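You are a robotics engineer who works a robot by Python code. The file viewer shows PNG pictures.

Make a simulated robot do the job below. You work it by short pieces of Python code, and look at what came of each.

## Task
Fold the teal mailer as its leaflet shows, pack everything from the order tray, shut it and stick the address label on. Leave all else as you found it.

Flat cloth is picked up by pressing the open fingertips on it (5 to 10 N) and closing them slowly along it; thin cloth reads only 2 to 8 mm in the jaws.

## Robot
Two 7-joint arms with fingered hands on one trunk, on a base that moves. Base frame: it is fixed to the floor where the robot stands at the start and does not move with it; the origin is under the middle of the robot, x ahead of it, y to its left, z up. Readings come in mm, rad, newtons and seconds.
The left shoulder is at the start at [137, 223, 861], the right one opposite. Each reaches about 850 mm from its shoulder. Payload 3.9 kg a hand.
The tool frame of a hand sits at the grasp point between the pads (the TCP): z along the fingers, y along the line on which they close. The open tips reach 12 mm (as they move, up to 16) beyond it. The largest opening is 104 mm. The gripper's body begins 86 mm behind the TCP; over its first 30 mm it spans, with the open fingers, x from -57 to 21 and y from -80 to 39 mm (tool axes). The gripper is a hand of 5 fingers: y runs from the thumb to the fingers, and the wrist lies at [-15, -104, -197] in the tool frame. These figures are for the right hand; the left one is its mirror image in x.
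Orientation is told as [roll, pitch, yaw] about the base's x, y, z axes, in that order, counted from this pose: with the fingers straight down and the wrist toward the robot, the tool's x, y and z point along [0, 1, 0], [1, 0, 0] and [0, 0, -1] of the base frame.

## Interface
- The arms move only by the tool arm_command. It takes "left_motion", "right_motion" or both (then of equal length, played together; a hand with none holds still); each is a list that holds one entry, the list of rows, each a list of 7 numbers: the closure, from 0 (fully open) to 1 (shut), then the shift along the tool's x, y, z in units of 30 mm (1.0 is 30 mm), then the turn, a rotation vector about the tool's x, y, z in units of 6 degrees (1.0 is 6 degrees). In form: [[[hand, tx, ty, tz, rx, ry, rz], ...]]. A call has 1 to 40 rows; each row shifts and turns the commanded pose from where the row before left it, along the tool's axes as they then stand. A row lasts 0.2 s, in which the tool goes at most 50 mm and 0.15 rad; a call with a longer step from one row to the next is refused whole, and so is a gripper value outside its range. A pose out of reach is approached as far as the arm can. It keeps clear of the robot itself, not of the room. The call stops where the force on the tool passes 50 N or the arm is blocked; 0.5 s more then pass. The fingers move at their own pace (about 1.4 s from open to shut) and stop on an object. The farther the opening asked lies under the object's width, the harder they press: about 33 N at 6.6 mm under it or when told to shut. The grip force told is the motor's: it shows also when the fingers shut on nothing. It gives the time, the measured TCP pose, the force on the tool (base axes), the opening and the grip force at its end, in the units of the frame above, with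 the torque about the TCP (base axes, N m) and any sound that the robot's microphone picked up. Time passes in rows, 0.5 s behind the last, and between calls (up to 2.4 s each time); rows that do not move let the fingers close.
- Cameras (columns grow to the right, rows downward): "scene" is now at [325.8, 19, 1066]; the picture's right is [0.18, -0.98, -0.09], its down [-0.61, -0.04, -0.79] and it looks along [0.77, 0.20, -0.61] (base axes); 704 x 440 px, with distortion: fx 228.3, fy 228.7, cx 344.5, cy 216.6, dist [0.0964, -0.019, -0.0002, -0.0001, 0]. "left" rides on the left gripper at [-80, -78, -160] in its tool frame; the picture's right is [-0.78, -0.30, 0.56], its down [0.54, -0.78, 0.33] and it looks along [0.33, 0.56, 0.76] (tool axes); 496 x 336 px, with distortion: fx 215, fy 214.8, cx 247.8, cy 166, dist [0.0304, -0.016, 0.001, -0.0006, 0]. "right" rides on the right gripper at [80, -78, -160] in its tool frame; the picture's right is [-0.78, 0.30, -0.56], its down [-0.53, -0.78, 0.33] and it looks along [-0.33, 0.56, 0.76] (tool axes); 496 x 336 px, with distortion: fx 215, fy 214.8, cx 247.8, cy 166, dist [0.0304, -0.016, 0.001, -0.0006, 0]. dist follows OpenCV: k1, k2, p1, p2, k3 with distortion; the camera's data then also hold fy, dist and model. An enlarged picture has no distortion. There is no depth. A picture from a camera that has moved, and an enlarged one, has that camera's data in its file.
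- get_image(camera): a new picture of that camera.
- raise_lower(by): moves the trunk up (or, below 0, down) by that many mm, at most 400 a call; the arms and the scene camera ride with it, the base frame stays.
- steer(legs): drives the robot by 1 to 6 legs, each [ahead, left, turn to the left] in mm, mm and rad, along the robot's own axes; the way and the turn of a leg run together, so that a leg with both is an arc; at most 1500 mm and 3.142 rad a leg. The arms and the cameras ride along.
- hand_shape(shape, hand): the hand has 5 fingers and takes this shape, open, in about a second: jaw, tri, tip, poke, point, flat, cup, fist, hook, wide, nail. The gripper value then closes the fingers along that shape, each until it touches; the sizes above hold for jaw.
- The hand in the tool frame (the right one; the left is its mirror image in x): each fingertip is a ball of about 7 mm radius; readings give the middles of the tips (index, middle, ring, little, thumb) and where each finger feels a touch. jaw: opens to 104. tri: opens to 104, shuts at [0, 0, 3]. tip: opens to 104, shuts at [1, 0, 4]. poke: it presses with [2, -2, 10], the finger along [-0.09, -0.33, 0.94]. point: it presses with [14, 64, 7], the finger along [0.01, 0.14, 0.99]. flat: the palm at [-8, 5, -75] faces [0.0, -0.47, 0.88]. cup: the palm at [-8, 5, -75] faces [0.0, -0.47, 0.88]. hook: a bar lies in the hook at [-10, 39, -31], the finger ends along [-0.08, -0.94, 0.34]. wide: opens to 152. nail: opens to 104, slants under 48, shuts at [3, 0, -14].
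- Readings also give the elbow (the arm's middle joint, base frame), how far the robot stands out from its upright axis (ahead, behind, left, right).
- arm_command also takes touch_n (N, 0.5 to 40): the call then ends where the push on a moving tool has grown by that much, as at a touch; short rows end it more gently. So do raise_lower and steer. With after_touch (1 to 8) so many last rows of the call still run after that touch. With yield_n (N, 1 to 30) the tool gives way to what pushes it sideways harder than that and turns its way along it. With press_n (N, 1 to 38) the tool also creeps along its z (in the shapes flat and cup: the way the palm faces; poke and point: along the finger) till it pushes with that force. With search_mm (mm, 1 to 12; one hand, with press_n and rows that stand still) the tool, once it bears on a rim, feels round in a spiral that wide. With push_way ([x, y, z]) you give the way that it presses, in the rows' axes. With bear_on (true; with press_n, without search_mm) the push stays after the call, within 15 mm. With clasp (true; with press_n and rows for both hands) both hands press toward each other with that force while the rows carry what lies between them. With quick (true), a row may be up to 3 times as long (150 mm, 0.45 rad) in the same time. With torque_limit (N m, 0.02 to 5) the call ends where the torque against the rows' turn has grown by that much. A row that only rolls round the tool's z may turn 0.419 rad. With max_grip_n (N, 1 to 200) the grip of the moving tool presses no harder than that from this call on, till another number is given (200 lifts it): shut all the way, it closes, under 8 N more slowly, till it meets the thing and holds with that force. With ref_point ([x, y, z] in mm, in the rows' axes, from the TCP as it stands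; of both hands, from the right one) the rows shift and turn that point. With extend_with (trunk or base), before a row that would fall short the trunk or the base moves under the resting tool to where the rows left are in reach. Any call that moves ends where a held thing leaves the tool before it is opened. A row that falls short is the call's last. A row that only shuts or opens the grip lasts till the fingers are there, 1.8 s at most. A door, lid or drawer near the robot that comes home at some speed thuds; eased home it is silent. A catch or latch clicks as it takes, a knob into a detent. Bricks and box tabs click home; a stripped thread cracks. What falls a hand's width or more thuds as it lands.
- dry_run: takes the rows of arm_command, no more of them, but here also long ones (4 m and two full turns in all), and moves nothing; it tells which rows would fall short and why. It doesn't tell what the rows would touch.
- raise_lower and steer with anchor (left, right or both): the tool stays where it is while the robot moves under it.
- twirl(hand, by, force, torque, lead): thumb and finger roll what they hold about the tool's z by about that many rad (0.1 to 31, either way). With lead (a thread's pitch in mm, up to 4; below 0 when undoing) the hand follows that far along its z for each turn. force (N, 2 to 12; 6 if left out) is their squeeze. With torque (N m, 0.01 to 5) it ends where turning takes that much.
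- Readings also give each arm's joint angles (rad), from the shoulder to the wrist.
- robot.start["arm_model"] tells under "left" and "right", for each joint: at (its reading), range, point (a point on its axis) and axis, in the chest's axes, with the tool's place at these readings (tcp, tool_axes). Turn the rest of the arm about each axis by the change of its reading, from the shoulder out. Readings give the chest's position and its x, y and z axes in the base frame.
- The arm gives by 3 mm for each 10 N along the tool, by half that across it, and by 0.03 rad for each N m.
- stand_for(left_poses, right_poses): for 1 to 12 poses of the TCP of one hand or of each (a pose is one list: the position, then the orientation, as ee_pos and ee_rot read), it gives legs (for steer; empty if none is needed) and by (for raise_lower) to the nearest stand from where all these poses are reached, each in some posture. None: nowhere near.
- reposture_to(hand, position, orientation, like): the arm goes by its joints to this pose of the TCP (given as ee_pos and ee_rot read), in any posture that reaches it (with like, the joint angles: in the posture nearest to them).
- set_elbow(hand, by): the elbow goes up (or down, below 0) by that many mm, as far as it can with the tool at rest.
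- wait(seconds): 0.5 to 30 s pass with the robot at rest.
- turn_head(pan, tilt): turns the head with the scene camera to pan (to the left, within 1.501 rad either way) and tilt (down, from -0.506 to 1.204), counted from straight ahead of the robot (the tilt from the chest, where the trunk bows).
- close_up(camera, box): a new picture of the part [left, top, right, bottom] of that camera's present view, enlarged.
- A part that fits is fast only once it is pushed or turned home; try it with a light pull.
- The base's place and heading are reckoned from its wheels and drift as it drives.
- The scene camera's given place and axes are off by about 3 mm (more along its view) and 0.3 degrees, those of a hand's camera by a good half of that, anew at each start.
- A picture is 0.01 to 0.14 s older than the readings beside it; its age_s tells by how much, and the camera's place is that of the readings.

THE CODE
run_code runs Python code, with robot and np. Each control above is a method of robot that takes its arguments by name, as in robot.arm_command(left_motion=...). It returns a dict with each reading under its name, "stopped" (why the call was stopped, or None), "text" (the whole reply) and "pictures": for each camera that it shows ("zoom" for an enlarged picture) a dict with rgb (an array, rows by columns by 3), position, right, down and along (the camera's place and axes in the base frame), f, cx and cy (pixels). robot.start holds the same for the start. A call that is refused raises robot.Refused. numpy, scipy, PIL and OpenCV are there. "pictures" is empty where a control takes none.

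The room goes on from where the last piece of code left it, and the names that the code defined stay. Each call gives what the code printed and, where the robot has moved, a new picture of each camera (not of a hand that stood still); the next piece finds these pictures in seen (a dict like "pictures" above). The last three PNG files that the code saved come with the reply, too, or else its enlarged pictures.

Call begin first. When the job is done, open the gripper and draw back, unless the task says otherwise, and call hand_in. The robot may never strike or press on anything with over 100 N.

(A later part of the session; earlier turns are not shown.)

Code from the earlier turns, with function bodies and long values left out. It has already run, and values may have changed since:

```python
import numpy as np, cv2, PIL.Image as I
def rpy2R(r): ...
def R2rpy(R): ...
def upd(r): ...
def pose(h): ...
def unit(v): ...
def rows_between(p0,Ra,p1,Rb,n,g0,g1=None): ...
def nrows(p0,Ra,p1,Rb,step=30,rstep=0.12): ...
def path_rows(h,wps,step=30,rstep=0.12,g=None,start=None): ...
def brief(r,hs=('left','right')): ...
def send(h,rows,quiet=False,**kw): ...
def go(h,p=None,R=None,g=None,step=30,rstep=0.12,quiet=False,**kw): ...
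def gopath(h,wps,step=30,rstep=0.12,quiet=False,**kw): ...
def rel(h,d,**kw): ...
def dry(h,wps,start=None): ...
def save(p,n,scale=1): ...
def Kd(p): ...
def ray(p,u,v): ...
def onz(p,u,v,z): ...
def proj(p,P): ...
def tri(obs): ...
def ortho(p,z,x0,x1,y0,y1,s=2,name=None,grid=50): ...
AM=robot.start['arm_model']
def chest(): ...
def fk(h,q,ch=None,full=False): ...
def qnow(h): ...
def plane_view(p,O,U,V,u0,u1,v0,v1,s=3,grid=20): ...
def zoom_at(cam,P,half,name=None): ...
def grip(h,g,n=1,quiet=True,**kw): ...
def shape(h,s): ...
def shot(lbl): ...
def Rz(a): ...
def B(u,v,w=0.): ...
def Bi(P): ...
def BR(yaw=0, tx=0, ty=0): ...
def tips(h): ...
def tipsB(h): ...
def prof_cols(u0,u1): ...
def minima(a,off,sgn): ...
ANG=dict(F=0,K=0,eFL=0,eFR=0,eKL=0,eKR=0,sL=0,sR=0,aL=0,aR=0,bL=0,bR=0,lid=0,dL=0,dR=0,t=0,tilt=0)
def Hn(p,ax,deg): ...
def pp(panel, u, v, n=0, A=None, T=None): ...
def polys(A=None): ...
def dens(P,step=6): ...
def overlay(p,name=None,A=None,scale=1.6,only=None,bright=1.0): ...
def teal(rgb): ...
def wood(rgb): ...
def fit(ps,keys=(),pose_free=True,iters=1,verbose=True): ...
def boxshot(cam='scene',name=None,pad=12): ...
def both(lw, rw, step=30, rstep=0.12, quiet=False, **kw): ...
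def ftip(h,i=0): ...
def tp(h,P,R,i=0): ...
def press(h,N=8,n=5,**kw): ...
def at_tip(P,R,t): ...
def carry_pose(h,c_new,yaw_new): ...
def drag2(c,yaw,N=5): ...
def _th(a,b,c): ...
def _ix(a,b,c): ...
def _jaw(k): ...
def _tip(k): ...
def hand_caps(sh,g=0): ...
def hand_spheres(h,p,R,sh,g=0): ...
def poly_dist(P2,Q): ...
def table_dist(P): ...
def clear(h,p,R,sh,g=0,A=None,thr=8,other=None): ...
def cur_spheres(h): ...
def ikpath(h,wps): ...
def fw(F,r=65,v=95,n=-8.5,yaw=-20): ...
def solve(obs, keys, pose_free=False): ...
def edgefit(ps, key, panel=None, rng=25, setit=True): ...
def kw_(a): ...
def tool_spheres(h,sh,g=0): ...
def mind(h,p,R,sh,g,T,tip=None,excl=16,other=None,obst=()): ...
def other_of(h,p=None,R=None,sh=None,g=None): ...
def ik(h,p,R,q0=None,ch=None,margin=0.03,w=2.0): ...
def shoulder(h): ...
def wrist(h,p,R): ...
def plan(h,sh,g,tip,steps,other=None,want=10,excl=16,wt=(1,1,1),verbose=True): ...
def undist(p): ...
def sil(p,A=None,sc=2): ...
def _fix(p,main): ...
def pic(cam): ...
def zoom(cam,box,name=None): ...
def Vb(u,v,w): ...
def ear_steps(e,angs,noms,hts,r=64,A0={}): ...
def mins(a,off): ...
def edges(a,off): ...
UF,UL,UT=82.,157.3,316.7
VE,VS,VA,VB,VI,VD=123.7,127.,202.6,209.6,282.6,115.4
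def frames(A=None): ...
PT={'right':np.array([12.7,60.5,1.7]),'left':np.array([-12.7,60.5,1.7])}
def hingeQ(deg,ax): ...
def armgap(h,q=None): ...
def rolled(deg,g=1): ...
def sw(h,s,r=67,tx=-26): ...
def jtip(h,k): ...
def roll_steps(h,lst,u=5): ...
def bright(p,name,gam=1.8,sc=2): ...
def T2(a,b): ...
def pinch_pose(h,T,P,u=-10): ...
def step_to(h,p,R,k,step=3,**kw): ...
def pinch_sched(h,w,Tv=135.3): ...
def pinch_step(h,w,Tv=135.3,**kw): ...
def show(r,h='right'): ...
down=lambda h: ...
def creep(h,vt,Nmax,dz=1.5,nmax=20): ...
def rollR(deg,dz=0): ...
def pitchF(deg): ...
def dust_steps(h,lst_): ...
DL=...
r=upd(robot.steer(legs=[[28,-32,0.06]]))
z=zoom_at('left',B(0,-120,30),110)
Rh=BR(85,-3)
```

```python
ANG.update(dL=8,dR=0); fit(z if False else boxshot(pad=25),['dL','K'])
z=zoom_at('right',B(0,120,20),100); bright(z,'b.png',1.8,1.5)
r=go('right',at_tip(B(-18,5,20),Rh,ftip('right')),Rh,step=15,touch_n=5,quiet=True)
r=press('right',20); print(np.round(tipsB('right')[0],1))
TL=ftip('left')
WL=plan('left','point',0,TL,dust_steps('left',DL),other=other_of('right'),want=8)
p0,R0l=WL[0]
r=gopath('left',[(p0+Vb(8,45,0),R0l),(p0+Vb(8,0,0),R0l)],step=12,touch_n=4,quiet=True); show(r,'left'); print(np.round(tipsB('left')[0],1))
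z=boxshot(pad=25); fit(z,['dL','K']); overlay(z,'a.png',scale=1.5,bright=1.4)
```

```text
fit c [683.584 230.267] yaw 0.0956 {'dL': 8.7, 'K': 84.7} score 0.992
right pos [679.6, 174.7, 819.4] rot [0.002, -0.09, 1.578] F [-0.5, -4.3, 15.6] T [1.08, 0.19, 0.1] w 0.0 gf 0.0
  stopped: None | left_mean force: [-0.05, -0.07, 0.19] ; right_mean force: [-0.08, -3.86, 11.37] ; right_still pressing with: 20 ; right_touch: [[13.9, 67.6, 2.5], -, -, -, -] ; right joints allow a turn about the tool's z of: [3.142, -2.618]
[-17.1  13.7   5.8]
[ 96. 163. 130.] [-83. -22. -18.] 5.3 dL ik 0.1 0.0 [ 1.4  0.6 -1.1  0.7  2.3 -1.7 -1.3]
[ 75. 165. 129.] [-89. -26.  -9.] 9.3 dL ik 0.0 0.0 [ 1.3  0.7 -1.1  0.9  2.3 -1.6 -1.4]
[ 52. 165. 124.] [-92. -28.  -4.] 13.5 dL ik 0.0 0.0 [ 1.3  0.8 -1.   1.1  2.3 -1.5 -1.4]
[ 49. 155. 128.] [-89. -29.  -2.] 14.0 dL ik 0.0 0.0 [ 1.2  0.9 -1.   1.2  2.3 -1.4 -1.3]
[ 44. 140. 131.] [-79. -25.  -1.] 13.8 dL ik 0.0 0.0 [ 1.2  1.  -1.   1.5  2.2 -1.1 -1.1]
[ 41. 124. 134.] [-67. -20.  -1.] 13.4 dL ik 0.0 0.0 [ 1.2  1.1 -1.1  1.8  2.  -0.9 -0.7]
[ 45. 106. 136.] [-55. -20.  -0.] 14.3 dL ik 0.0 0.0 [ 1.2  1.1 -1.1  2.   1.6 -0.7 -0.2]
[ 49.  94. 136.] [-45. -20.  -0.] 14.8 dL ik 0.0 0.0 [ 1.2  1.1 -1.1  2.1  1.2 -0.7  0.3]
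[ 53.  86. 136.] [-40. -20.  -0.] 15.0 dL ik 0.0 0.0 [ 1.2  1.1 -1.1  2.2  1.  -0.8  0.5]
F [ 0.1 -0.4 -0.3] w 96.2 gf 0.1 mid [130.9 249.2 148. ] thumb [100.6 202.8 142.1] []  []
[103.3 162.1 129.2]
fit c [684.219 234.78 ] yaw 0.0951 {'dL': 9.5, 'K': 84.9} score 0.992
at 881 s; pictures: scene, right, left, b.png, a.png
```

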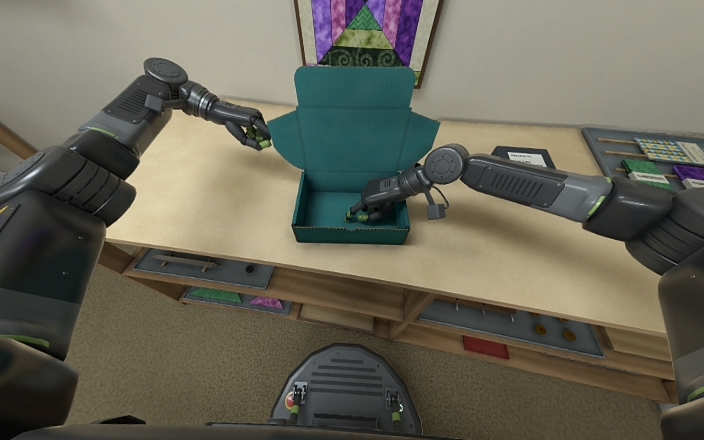

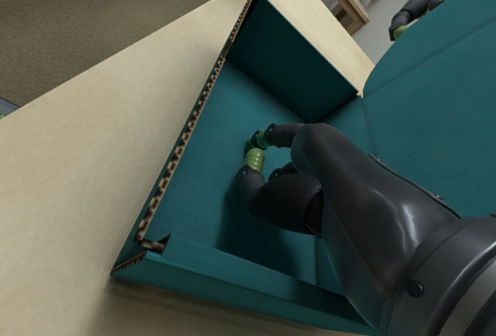

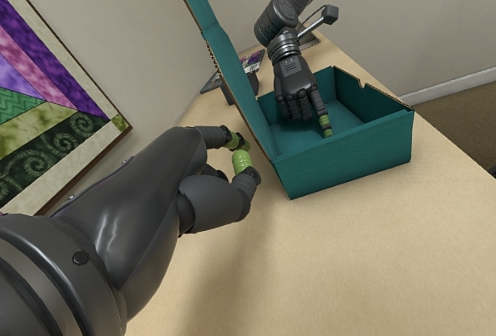

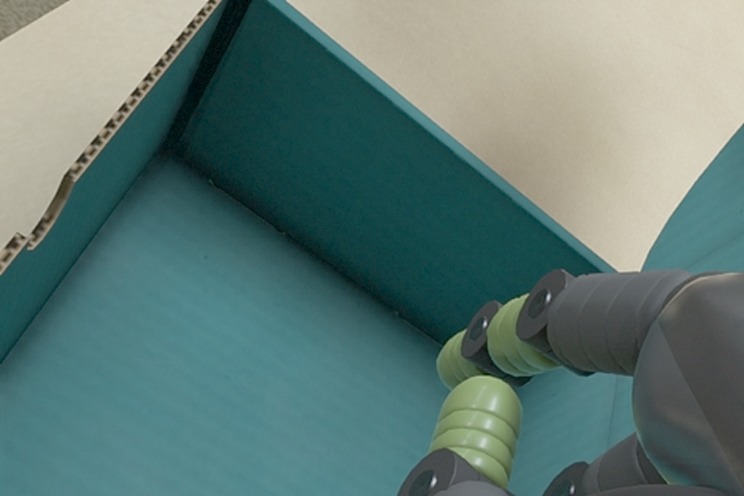

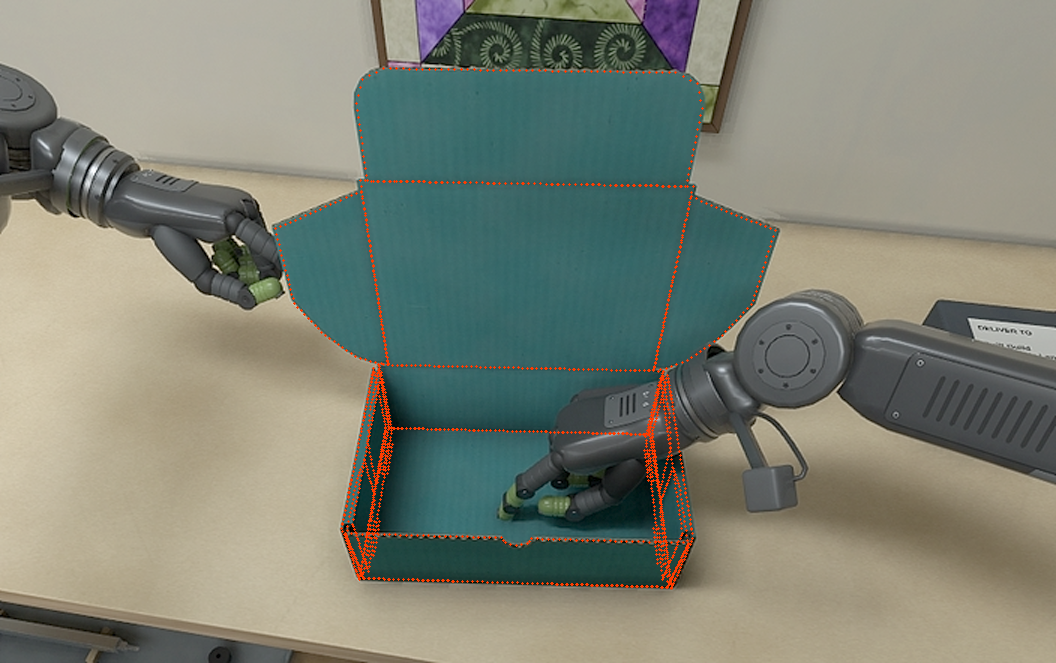

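```python
WL=plan('left','point',0,TL,dust_steps('left',DL),other=other_of('right'),want=8,verbose=False)
r=gopath('left',WL[:2],step=4,rstep=0.04,quiet=True); show(r,'left'); print(np.round(tipsB('left')[0],1))
ANG.update(dL=20,lid=6)
z=boxshot(pad=25); zl=undist(pic('left')); fit([z],['dL','K','lid']); overlay(z,'a.png',scale=1.5,bright=1.4)
r=gopath('left',WL[2:3],step=4,rstep=0.04,quiet=True); show(r,'left'); print(np.round(tipsB('left')[0],1))
ANG.update(dL=35,lid=12)
z=boxshot(pad=25); fit([z],['dL','K','lid']); overlay(z,'b.png',scale=1.5,bright=1.4)
```

```text
F [1.3 1.1 0.3] w 0.0 gf 0.1 mid [105.  252.3 149.1] thumb [ 73.5 206.9 141.4] [0]  []
[ 73.6 166.2 130.3]
fit c [683.843 234.997] yaw 0.0919 {'dL': 20.8, 'K': 86.6, 'lid': 6.9} score 0.991
F [1.8 0.5 0.9] w 96.2 gf 0.1 mid [ 79.6 253.5 138.8] thumb [ 48.6 207.9 130.4] [0]  []
[ 49.3 167.1 120.9]
fit c [683.437 235.197] yaw 0.0982 {'dL': 34.4, 'K': 87.3, 'lid': 12.8} score 0.992
at 885 s; pictures: scene, right, left, a.png, b.png
```

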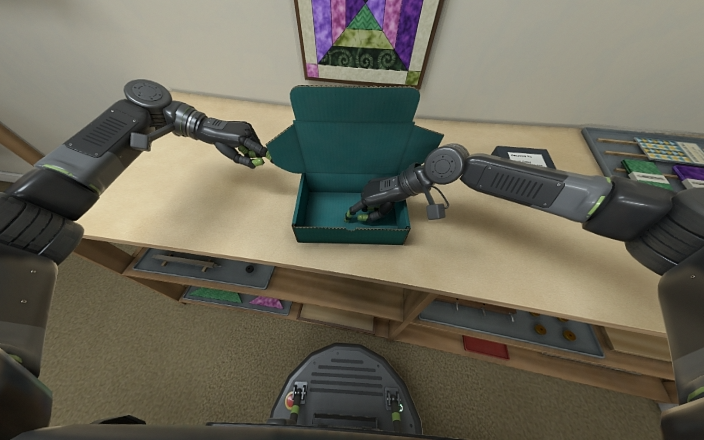

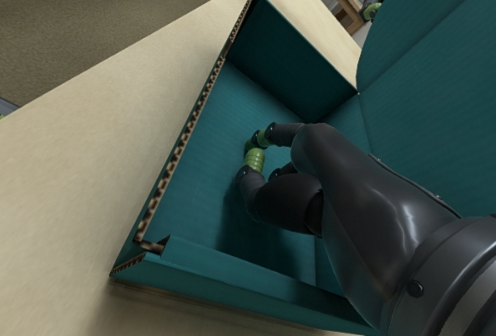

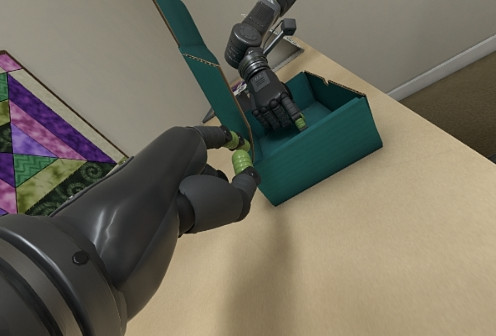

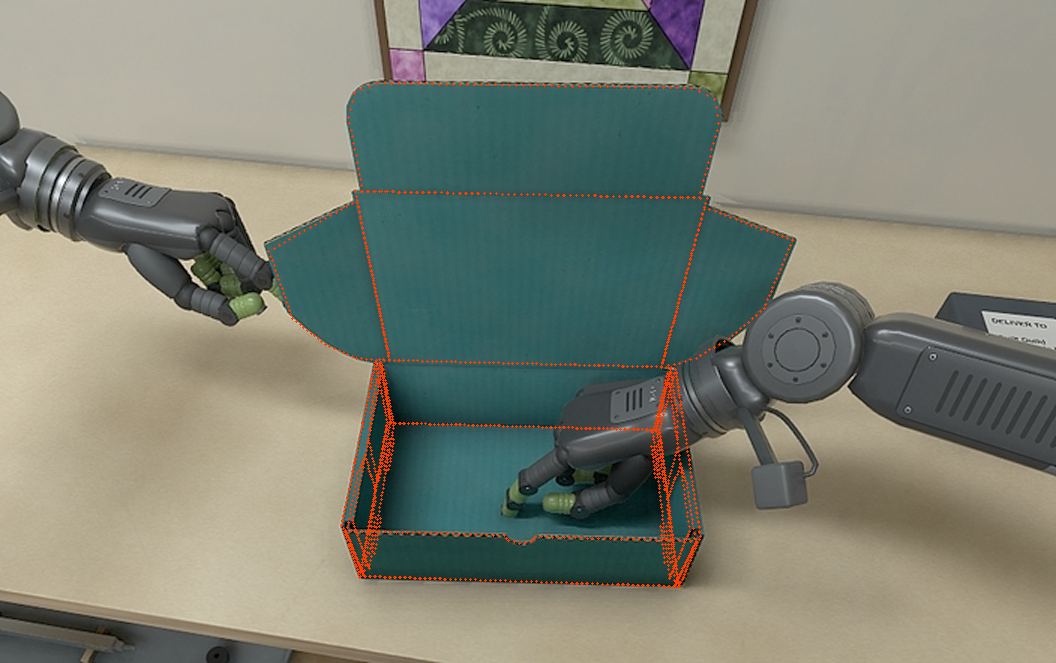

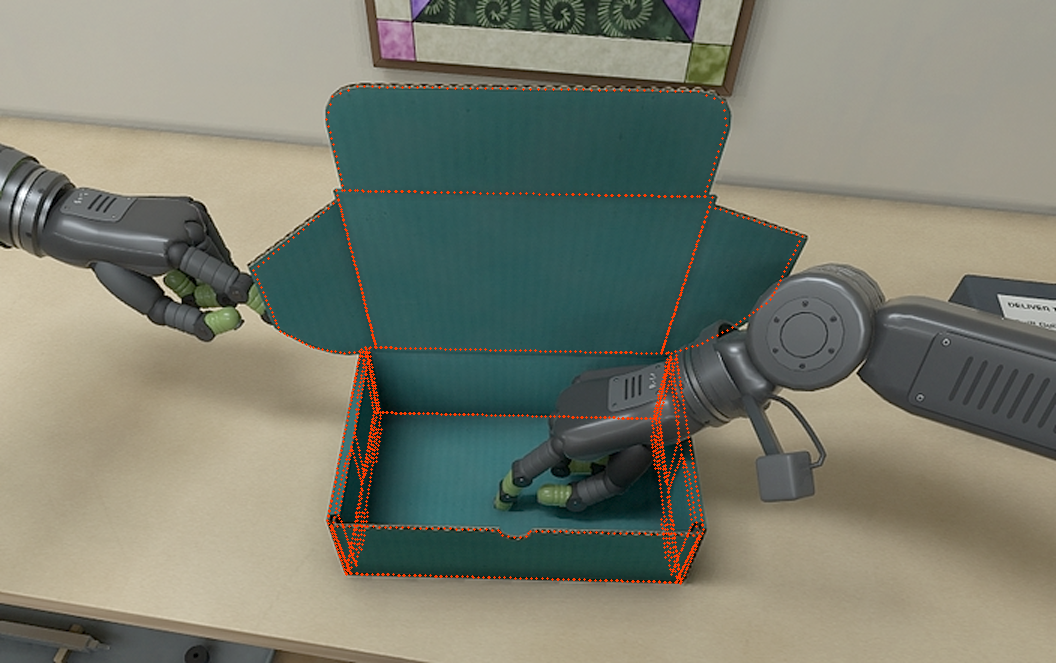

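```python
DL2=[(46,13,53,58,(-90,-30,0)),(58,11,52,58,(-86,-28,0)),(70,8,51,59,(-80,-25,0)),(80,5,51,60,(-74,-22,0)),(90,3,51,60,(-68,-20,0))]
WL=plan('left','point',0,TL,dust_steps('left',DL2),other=other_of('right'),want=8,verbose=False)
r=gopath('left',WL[:2],step=4,rstep=0.04,quiet=True,touch_n=9); show(r,'left'); print(np.round(tipsB('left')[0],1))
r=gopath('left',WL[2:],step=4,rstep=0.04,quiet=True,touch_n=9); show(r,'left'); print(np.round(tipsB('left')[0],1))
ANG.update(dL=90,lid=4)
z=boxshot(pad=25); fit([z],['K','lid']); edgefit(z,'dL',rng=20); overlay(z,'b.png',scale=1.5,bright=1.4)
```

```text
F [ 1.3  1.6 -0.8] w 96.2 gf 0.2 mid [ 52.7 239.4 144.2] thumb [ 27.8 190.6 133.7] [0]  []
[ 34.7 149.1 125.4]
F [-0.8  1.9 -0.5] w 0.2 gf 0.1 mid [ 22.7 212.4 164.9] thumb [ 13.9 160.1 147.8] [0]  []
[ 33.  124.4 133.8]
fit c [682.402 234.19 ] yaw 0.0959 {'K': 86.9, 'lid': 2.3} score 0.993
dL 86.5 0.177
at 890 s; pictures: scene, left, b.png
```

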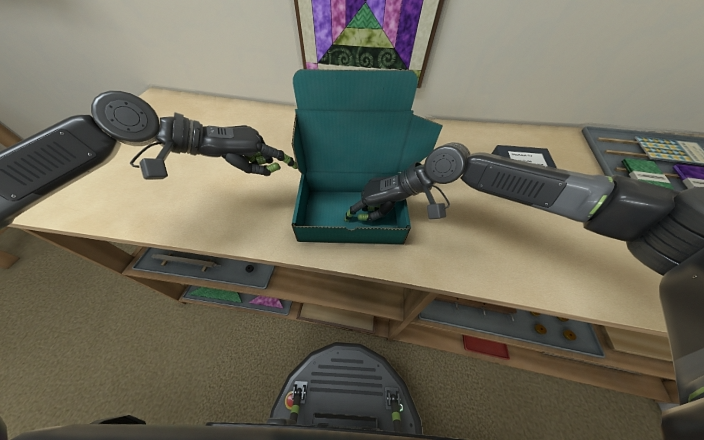

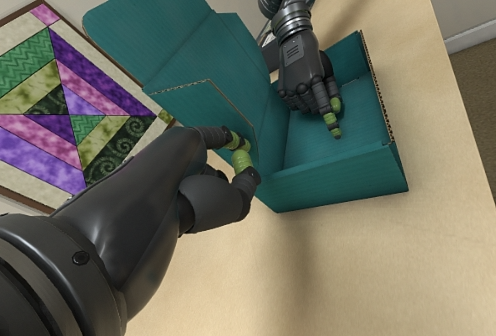

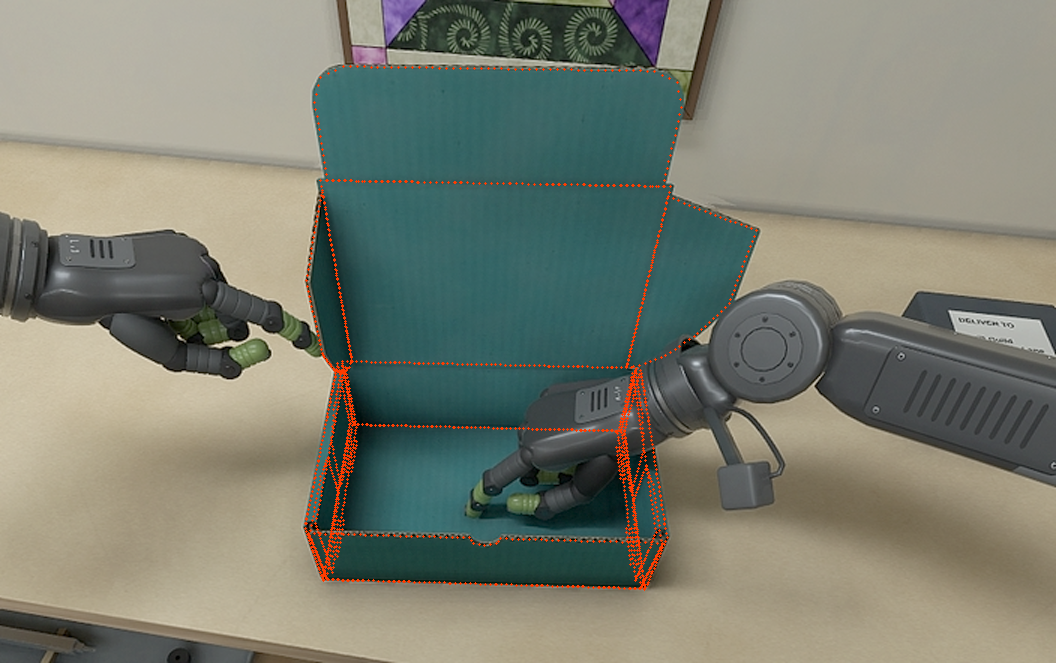

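```python
DL3=[(100,1,50,62,(-62,-20,0)),(110,-1,50,62,(-56,-20,0)),(120,-2,50,63,(-50,-20,0)),(128,-3,50,63,(-45,-20,0)),(133,-4,50,63,(-42,-20,0))]
WL3=plan('left','point',0,TL,dust_steps('left',DL3),other=other_of('right'),want=8,verbose=False)
r=gopath('left',WL3,step=4,rstep=0.04,quiet=True,touch_n=9); show(r,'left'); print(np.round(tipsB('left')[0],1))
ANG.update(dL=131,lid=-3)
z=boxshot(pad=25); fit([z],['K','lid']); edgefit(z,'dL',rng=20); overlay(z,'a.png',scale=1.5,bright=1.4)
r=gopath('left',WL3[::-1][1:]+WL[::-1][:3],step=5,rstep=0.05,quiet=True); show(r,'left')
ANG.update(dL=92,lid=0)
z=boxshot(pad=25); fit([z],['K','lid']); edgefit(z,'dL',rng=20); overlay(z,'b.png',scale=1.5,bright=1.4)
```

```text
F [-0.2  2.   0.5] w 0.2 gf 0.1 mid [  3.2 158.3 175.4] thumb [ 18.9 107.3 159.1] [0]  []
[ 52.3  83.  146.5]
fit c [685.33 234.38] yaw 0.1018 {'K': 85.8, 'lid': -5.2} score 0.992
dL 132.5 0.183
F [-1.2 -0.8  1.1] w 0.2 gf 0.1 mid [ 40.8 230.9 150.7] thumb [ 21.1 180.5 137.6] []  []
fit c [683.146 233.991] yaw 0.0991 {'K': 81.9, 'lid': 0.4} score 0.988
dL 87.0 0.167
at 898 s; pictures: scene, left, a.png, b.png
```

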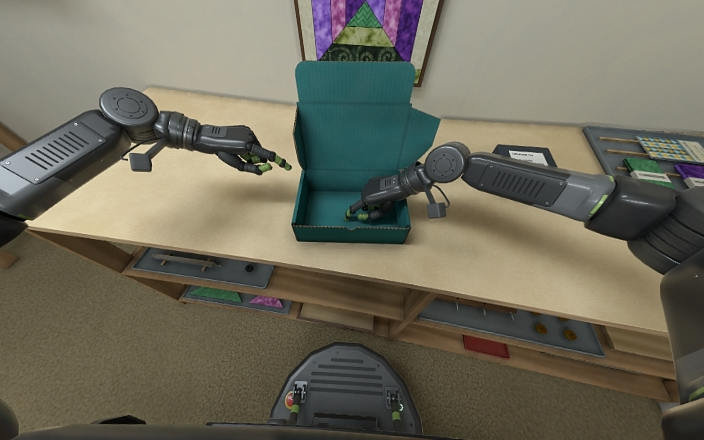

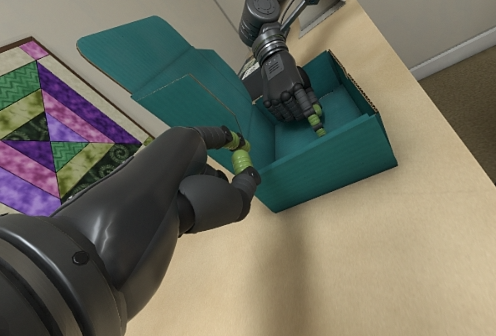

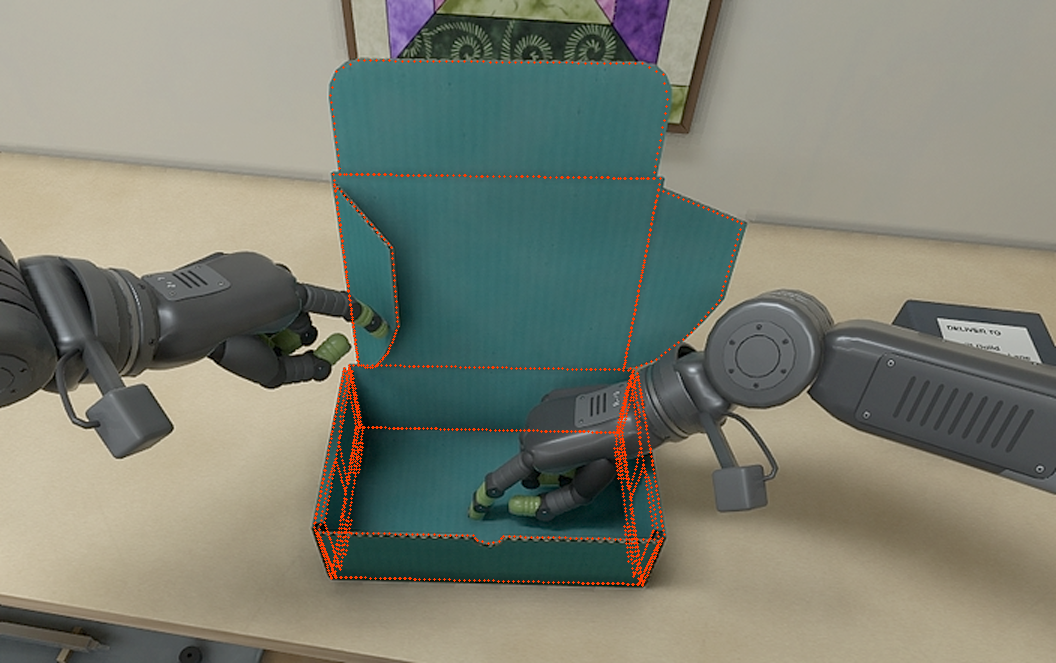

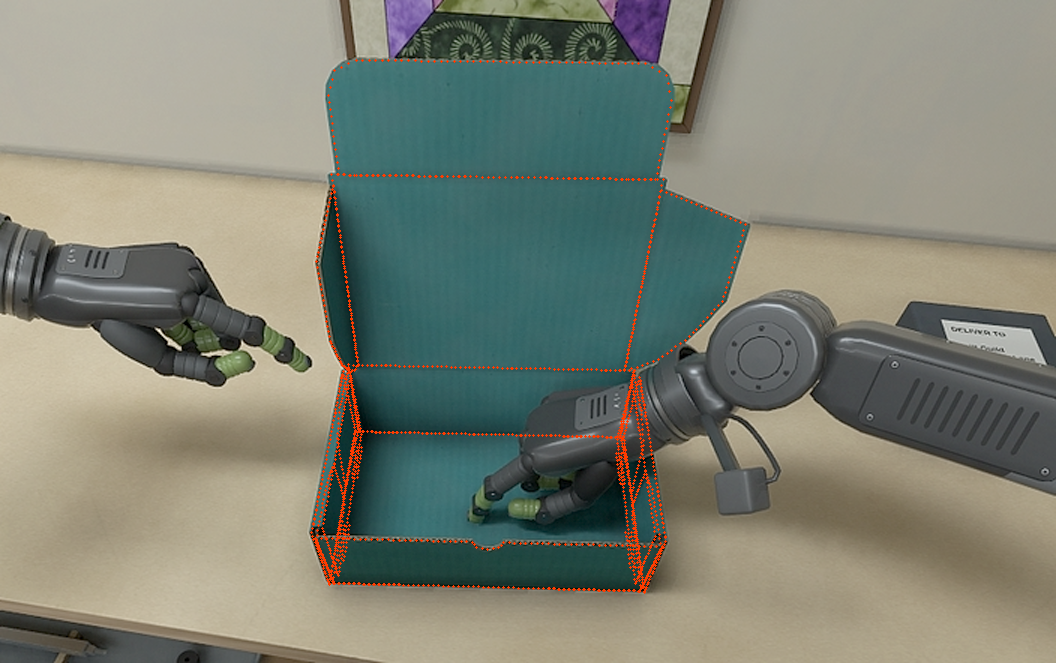

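```python
ANG.update(K=85,lid=-3)
DL4=[(90,-2,50,62,(-66,-20,0)),(105,-3,50,62,(-58,-20,0)),(120,-4,50,63,(-50,-20,0)),(130,-4,50,63,(-44,-20,0)),(138,-5,50,63,(-40,-20,0))]
WL4=plan('left','point',0,TL,dust_steps('left',DL4),other=other_of('right'),want=8,verbose=False)
r=gopath('left',WL4,step=4,rstep=0.04,quiet=True,touch_n=9); show(r,'left')
ANG.update(dL=137,lid=-5)
z=boxshot(pad=25); fit([z],['K','lid']); edgefit(z,'dL',rng=20)
r=gopath('left',WL4[::-1][1:]+WL[::-1][:3],step=5,rstep=0.05,quiet=True); show(r,'left')
ANG.update(dL=92,lid=-2,K=85)
z=boxshot(pad=25); fit([z],['lid']); edgefit(z,'dL',rng=20)
# right hand up and out, left hand in
r=rel('right',[0,0,15],step=6,quiet=True)
r=rel('right',Vb(0,-10,110),step=20,quiet=True)
r=go('right',at_tip(B(-10,-230,150),BR(90,-15),PT['right']),BR(90,-15),step=25,quiet=True)
Rhl=BR(-85,-3)
for P in (B(-25,140,130),B(-25,0,125),B(-25,-3,20)): print(clear('left',at_tip(P,Rhl,TL),Rhl,'point',thr=20))
r=gopath('left',[(at_tip(B(-25,140,130),Rhl,TL),Rhl),(at_tip(B(-25,0,125),Rhl,TL),Rhl)],step=20,quiet=True); show(r,'left')
z=boxshot(pad=25); fit([z],['lid']); overlay(z,'b.png',scale=1.5,bright=1.4)
```

```text
F [ 0.1  3.2 -0.5] w 95.9 gf 0.1 mid [  8.3 157.1 175.8] thumb [ 25.4 106.6 159.5] [0]  []
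fit c [684.173 234.406] yaw 0.098 {'K': 83.5, 'lid': -3.5} score 0.99
dL 136.5 0.16
F [-0.6  0.1  0.4] w 0.0 gf 0.1 mid [ 40.3 230.5 150.9] thumb [ 20.8 179.9 138. ] []  []
fit c [685.039 233.303] yaw 0.0914 {'lid': -4.8} score 0.988
dL 94.5 0.135
[]
[]
[('index', 'floor', 11.2), ('index', 'table', 13.4), ('palm', 'dL', 11.5)]
F [0.  1.6 1.4] w 0.0 gf 0.0 mid [ -9.3  75.6 179.7] thumb [-33.7  35.  150.3] []  []
fit c [688.086 224.602] yaw 0.0855 {'lid': -3.4} score 0.993
at 917 s; pictures: scene, right, left, b.png
```

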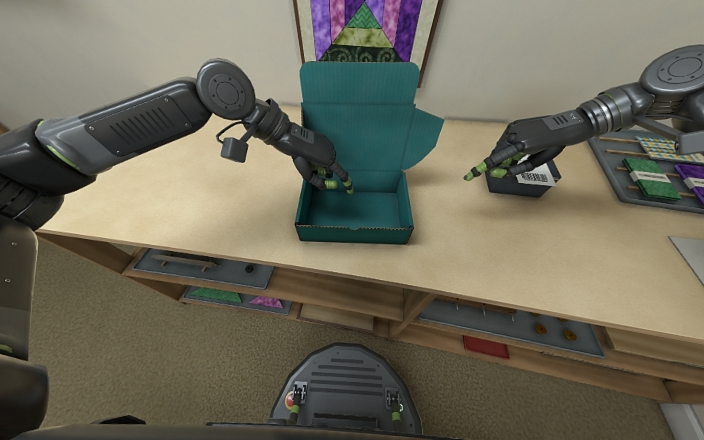

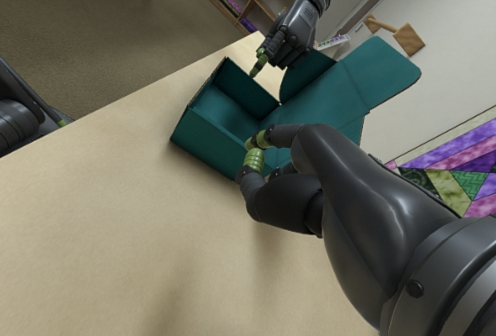

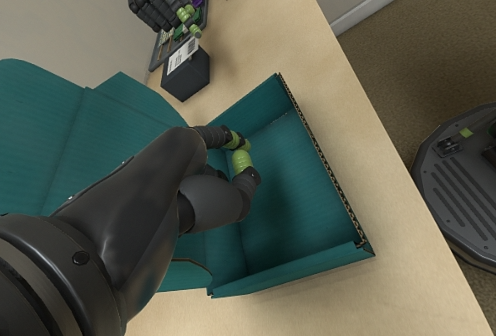

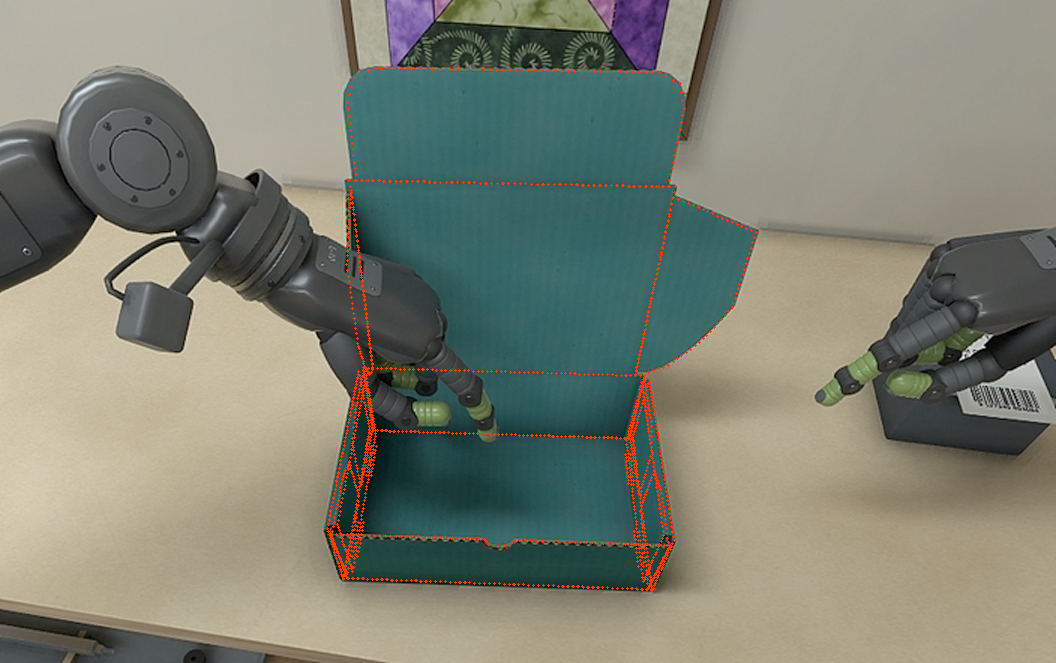

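```python
for yaw,u in ((-85,-25),(-72,-25),(-65,-20),(-72,-32)):
    R=BR(yaw,0); print(yaw,u,clear('left',at_tip(B(u,-5,7),R,TL),R,'point',thr=15,A={'lid':14,'K':87}))
Rhl=BR(-70,0)
r=go('left',at_tip(B(-22,-5,110),Rhl,TL),Rhl,step=15,quiet=True)
r=go('left',at_tip(B(-22,-5,20),Rhl,TL),Rhl,step=15,touch_n=5,quiet=True)
r=press('left',20); print(np.round(tipsB('left')[0],1))
z=boxshot(pad=25); fit([z],['lid'])
TR=ftip('right')
DR=[(0,-3,47,56,(-95,-30,0)),(14,6,50,56,(-95,-30,0)),(28,15,52,58,(-95,-30,0)),(38,17,53,58,(-93,-30,0))]
WR=plan('right','point',0,TR,dust_steps('right',DR),other=other_of('left'),want=8)
p0,R0r=WR[0]
r=gopath('right',[(p0+Vb(8,-45,0),R0r),(p0+Vb(8,0,0),R0r)],step=12,touch_n=4,quiet=True); show(r); print(np.round(tipsB('right')[0],1))
z=boxshot(pad=25); fit(z,['lid']); overlay(z,'a.png',scale=1.5,bright=1.4)
```

```text
-85 -25 [('index', 'floor', -1.7), ('index', 'table', 0.5), ('palm', 'dL', -19.0)]
-72 -25 [('index', 'floor', -1.7), ('index', 'table', 0.5), ('palm', 'dL', 5.2)]
-65 -20 [('index', 'floor', -1.7), ('index', 'table', 0.5), ('palm', 'dL', 11.9)]
-72 -32 [('index', 'floor', -1.7), ('index', 'table', 0.5), ('thumb', 'F', 14.5), ('palm', 'dL', 11.7)]
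left pos [651.9, 279.3, 825.4] rot [-0.001, -0.042, -1.142] F [-2.7, 6.0, 17.2] T [-1.24, -0.24, -0.08] w 0.0 gf 0.1
  stopped: None | left_mean force: [-1.94, 4.18, 13.31] ; left_still pressing with: 20 ; left_touch: [[-16.0, 67.2, 4.9], -, -, -, -] ; right_mean force: [-0.09, -0.18, -0.02] ; left joints allow a turn about the tool's z of: [2.967, -2.793]
[-23.2  -6.6   6.1]
fit c [687.983 223.579] yaw 0.0895 {'lid': -3.7} score 0.993
[ 105. -162.  128.] [ 76. -10.  21.] 4.0 dR ik 0.1 0.0 [ 1.6  0.6 -1.4  0.6  2.3 -1.6 -1.1]
[  84. -166.  130.] [ 85. -20.  11.] 8.6 dR ik 0.0 0.0 [ 1.5  0.7 -1.3  0.8  2.4 -1.6 -1.3]
[  62. -165.  128.] [ 90. -25.   5.] 12.9 dR ik 0.0 0.0 [ 1.4  0.7 -1.3  0.9  2.4 -1.5 -1.4]
[  51. -162.  125.] [ 91. -28.   3.] 14.6 dR ik 0.0 0.0 [ 1.4  0.8 -1.2  1.   2.5 -1.4 -1.5]
F [0.1 0.2 0.3] w 0.2 gf 0.0 mid [ 138.6 -247.1  162.5] thumb [ 112.4 -199.6  151. ] []  []
[ 115.2 -163.1  130.5]
fit c [688.261 223.811] yaw 0.0866 {'lid': -3.6} score 0.992
at 933 s; pictures: scene, right, left, a.png
```

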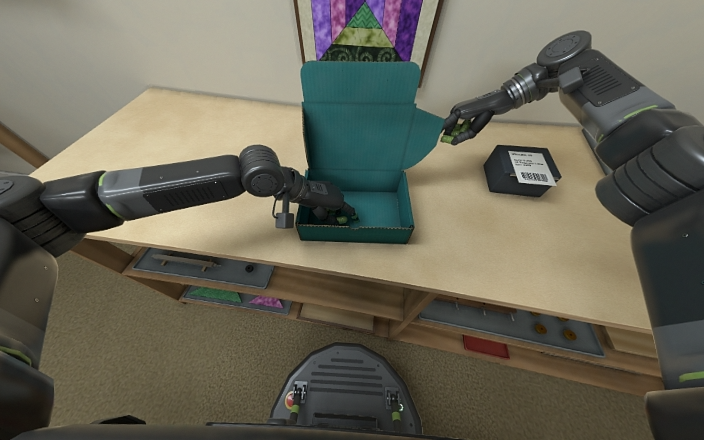

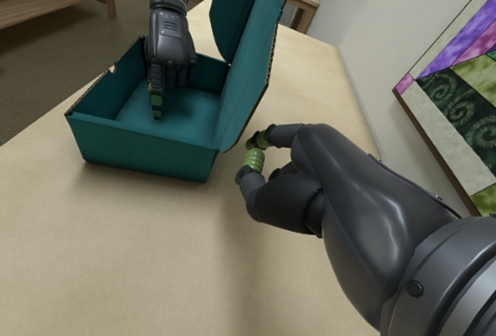

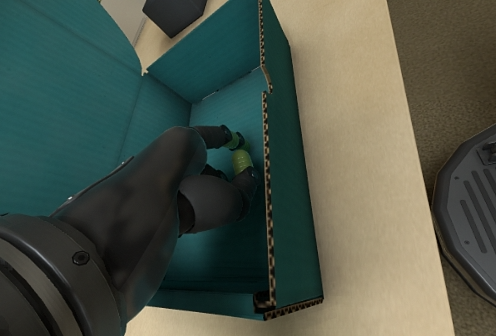

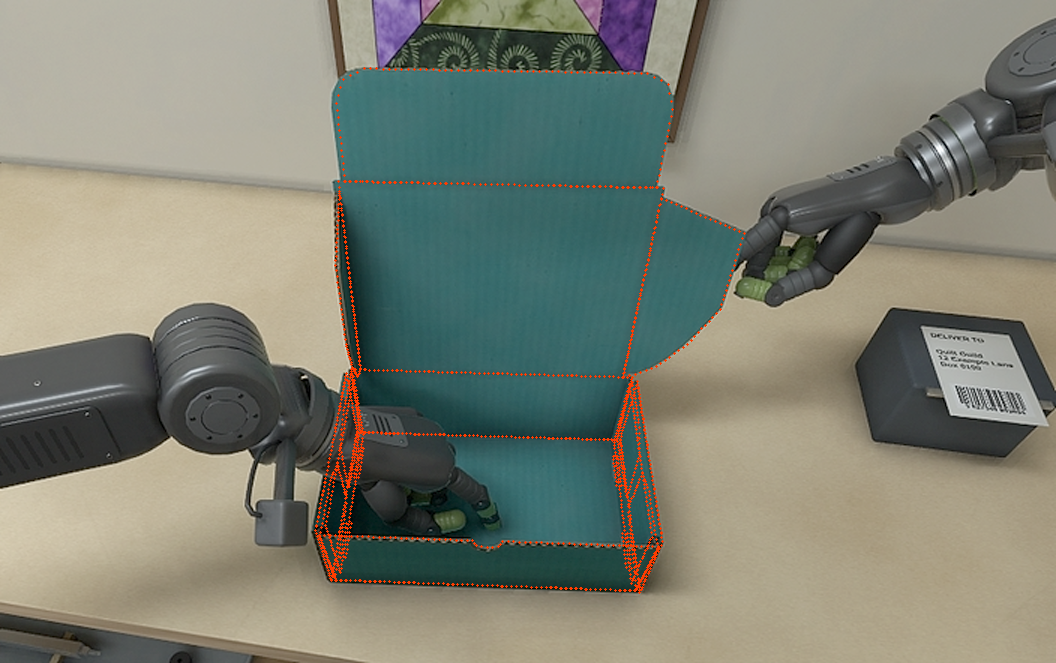

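```python
r=gopath('right',WR[:3],step=4,rstep=0.04,quiet=True,touch_n=10); show(r); print(np.round(tipsB('right')[0],1))
r=gopath('right',WR[3:],step=4,rstep=0.04,quiet=True,touch_n=10); show(r); print(np.round(tipsB('right')[0],1))
ANG.update(dR=35,lid=13,K=87)
z=boxshot(pad=25); fit([z],['dR','K','lid']); overlay(z,'b.png',scale=1.5,bright=1.4)
```

```text
F [2.5 0.2 0.3] w 96.2 gf 0.1 mid [  91.8 -251.7  148.2] thumb [  61.1 -206.6  138.9] [0]  []
[  63.6 -166.5  127.7]
F [ 3.6 -1.6 -0.3] w 0.1 gf 0.0 mid [  80.4 -248.7  143.4] thumb [  50.3 -202.9  135.2] [0]  []
[  52.1 -162.   125.9]
fit c [686.007 223.89 ] yaw 0.0808 {'dR': 31.9, 'K': 87.7, 'lid': 11.6} score 0.994
at 938 s; pictures: scene, right, left, b.png
```

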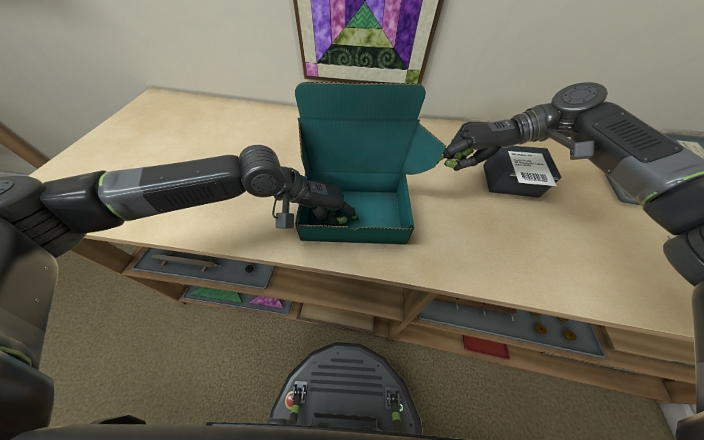

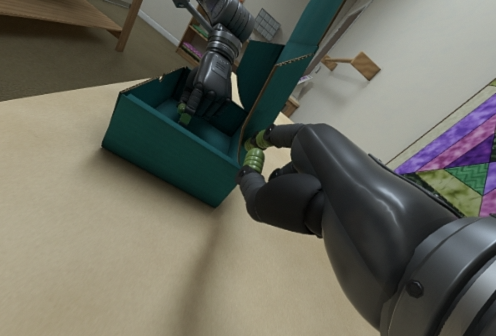

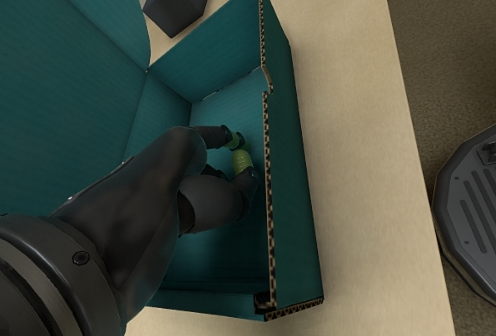

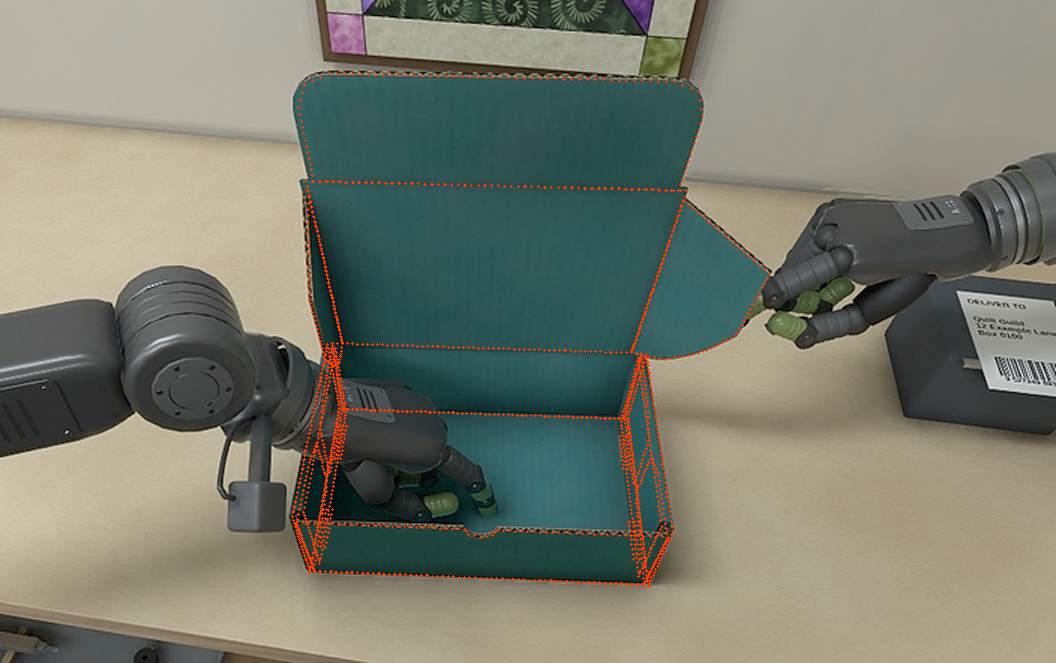

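```python
ANG.update(K=87)
WR=plan('right','point',0,TR,dust_steps('right',[(39,14,53,58,(-92,-30,0))]+DL2),other=other_of('left'),want=8,verbose=False)
r=gopath('right',WR[:3],step=4,rstep=0.04,quiet=True,touch_n=9); show(r); print(np.round(tipsB('right')[0],1))
r=gopath('right',WR[3:],step=4,rstep=0.04,quiet=True,touch_n=9); show(r); print(np.round(tipsB('right')[0],1))
ANG.update(dR=88,lid=3)
z=boxshot(pad=25); fit([z],['K','lid']); edgefit(z,'dR',rng=20); overlay(z,'a.png',scale=1.5,bright=1.4)
if not r['stopped'] and ANG['dR']>78:
    ANG.update(K=85.5)
    WR4=plan('right','point',0,TR,dust_steps('right',[(100,1,50,62,(-62,-20,0)),(110,-1,50,62,(-56,-20,0)),(120,-3,50,63,(-50,-20,0)),(130,-4,50,63,(-44,-20,0)),(137,-5,50,63,(-40,-20,0))]),other=other_of('left'),want=8,verbose=False)
    r=gopath('right',WR4,step=4,rstep=0.04,quiet=True,touch_n=9); show(r)
    ANG.update(dR=136,lid=-5)
    z=boxshot(pad=25); fit([z],['lid']); edgefit(z,'dR',rng=20)
    r=gopath('right',WR4[::-1][1:]+WR[::-1][:3],step=5,rstep=0.05,quiet=True); show(r)
    ANG.update(dR=92,lid=-3)
    z=boxshot(pad=25); fit([z],['lid']); edgefit(z,'dR',rng=20); overlay(z,'b.png',scale=1.5,bright=1.4)
```

```text
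F [ 2.6 -1.8  0.7] w 95.8 gf 0.1 mid [  55.1 -240.   143.5] thumb [  30.3 -191.3  134.3] [0]  []
[  36.8 -150.8  125.4]
F [ 0.  -2.1 -0.2] w 0.0 gf 0.0 mid [  25.6 -211.3  163.7] thumb [  16.4 -158.9  148.3] [0]  []
[  35.8 -123.8  133.6]
fit c [687.707 224.28 ] yaw 0.0936 {'K': 86.1, 'lid': 3.2} score 0.991
dR 89.5 0.132
F [-0.6 -2.4  0.4] w 0.0 gf 0.0 mid [  10.1 -157.2  174.4] thumb [  26.6 -106.6  159. ] [0]  []
fit c [688.219 224.062] yaw 0.0879 {'lid': -9.4} score 0.99
dR 137.5 0.168
F [-0.3  0.1  0.2] w 96.2 gf 0.1 mid [  41.2 -229.3  151.6] thumb [  21.9 -178.7  140.1] []  []
fit c [687.527 224.117] yaw 0.0921 {'lid': -5.0} score 0.991
dR 92.5 0.14
at 951 s; pictures: scene, right, left, a.png, b.png
```

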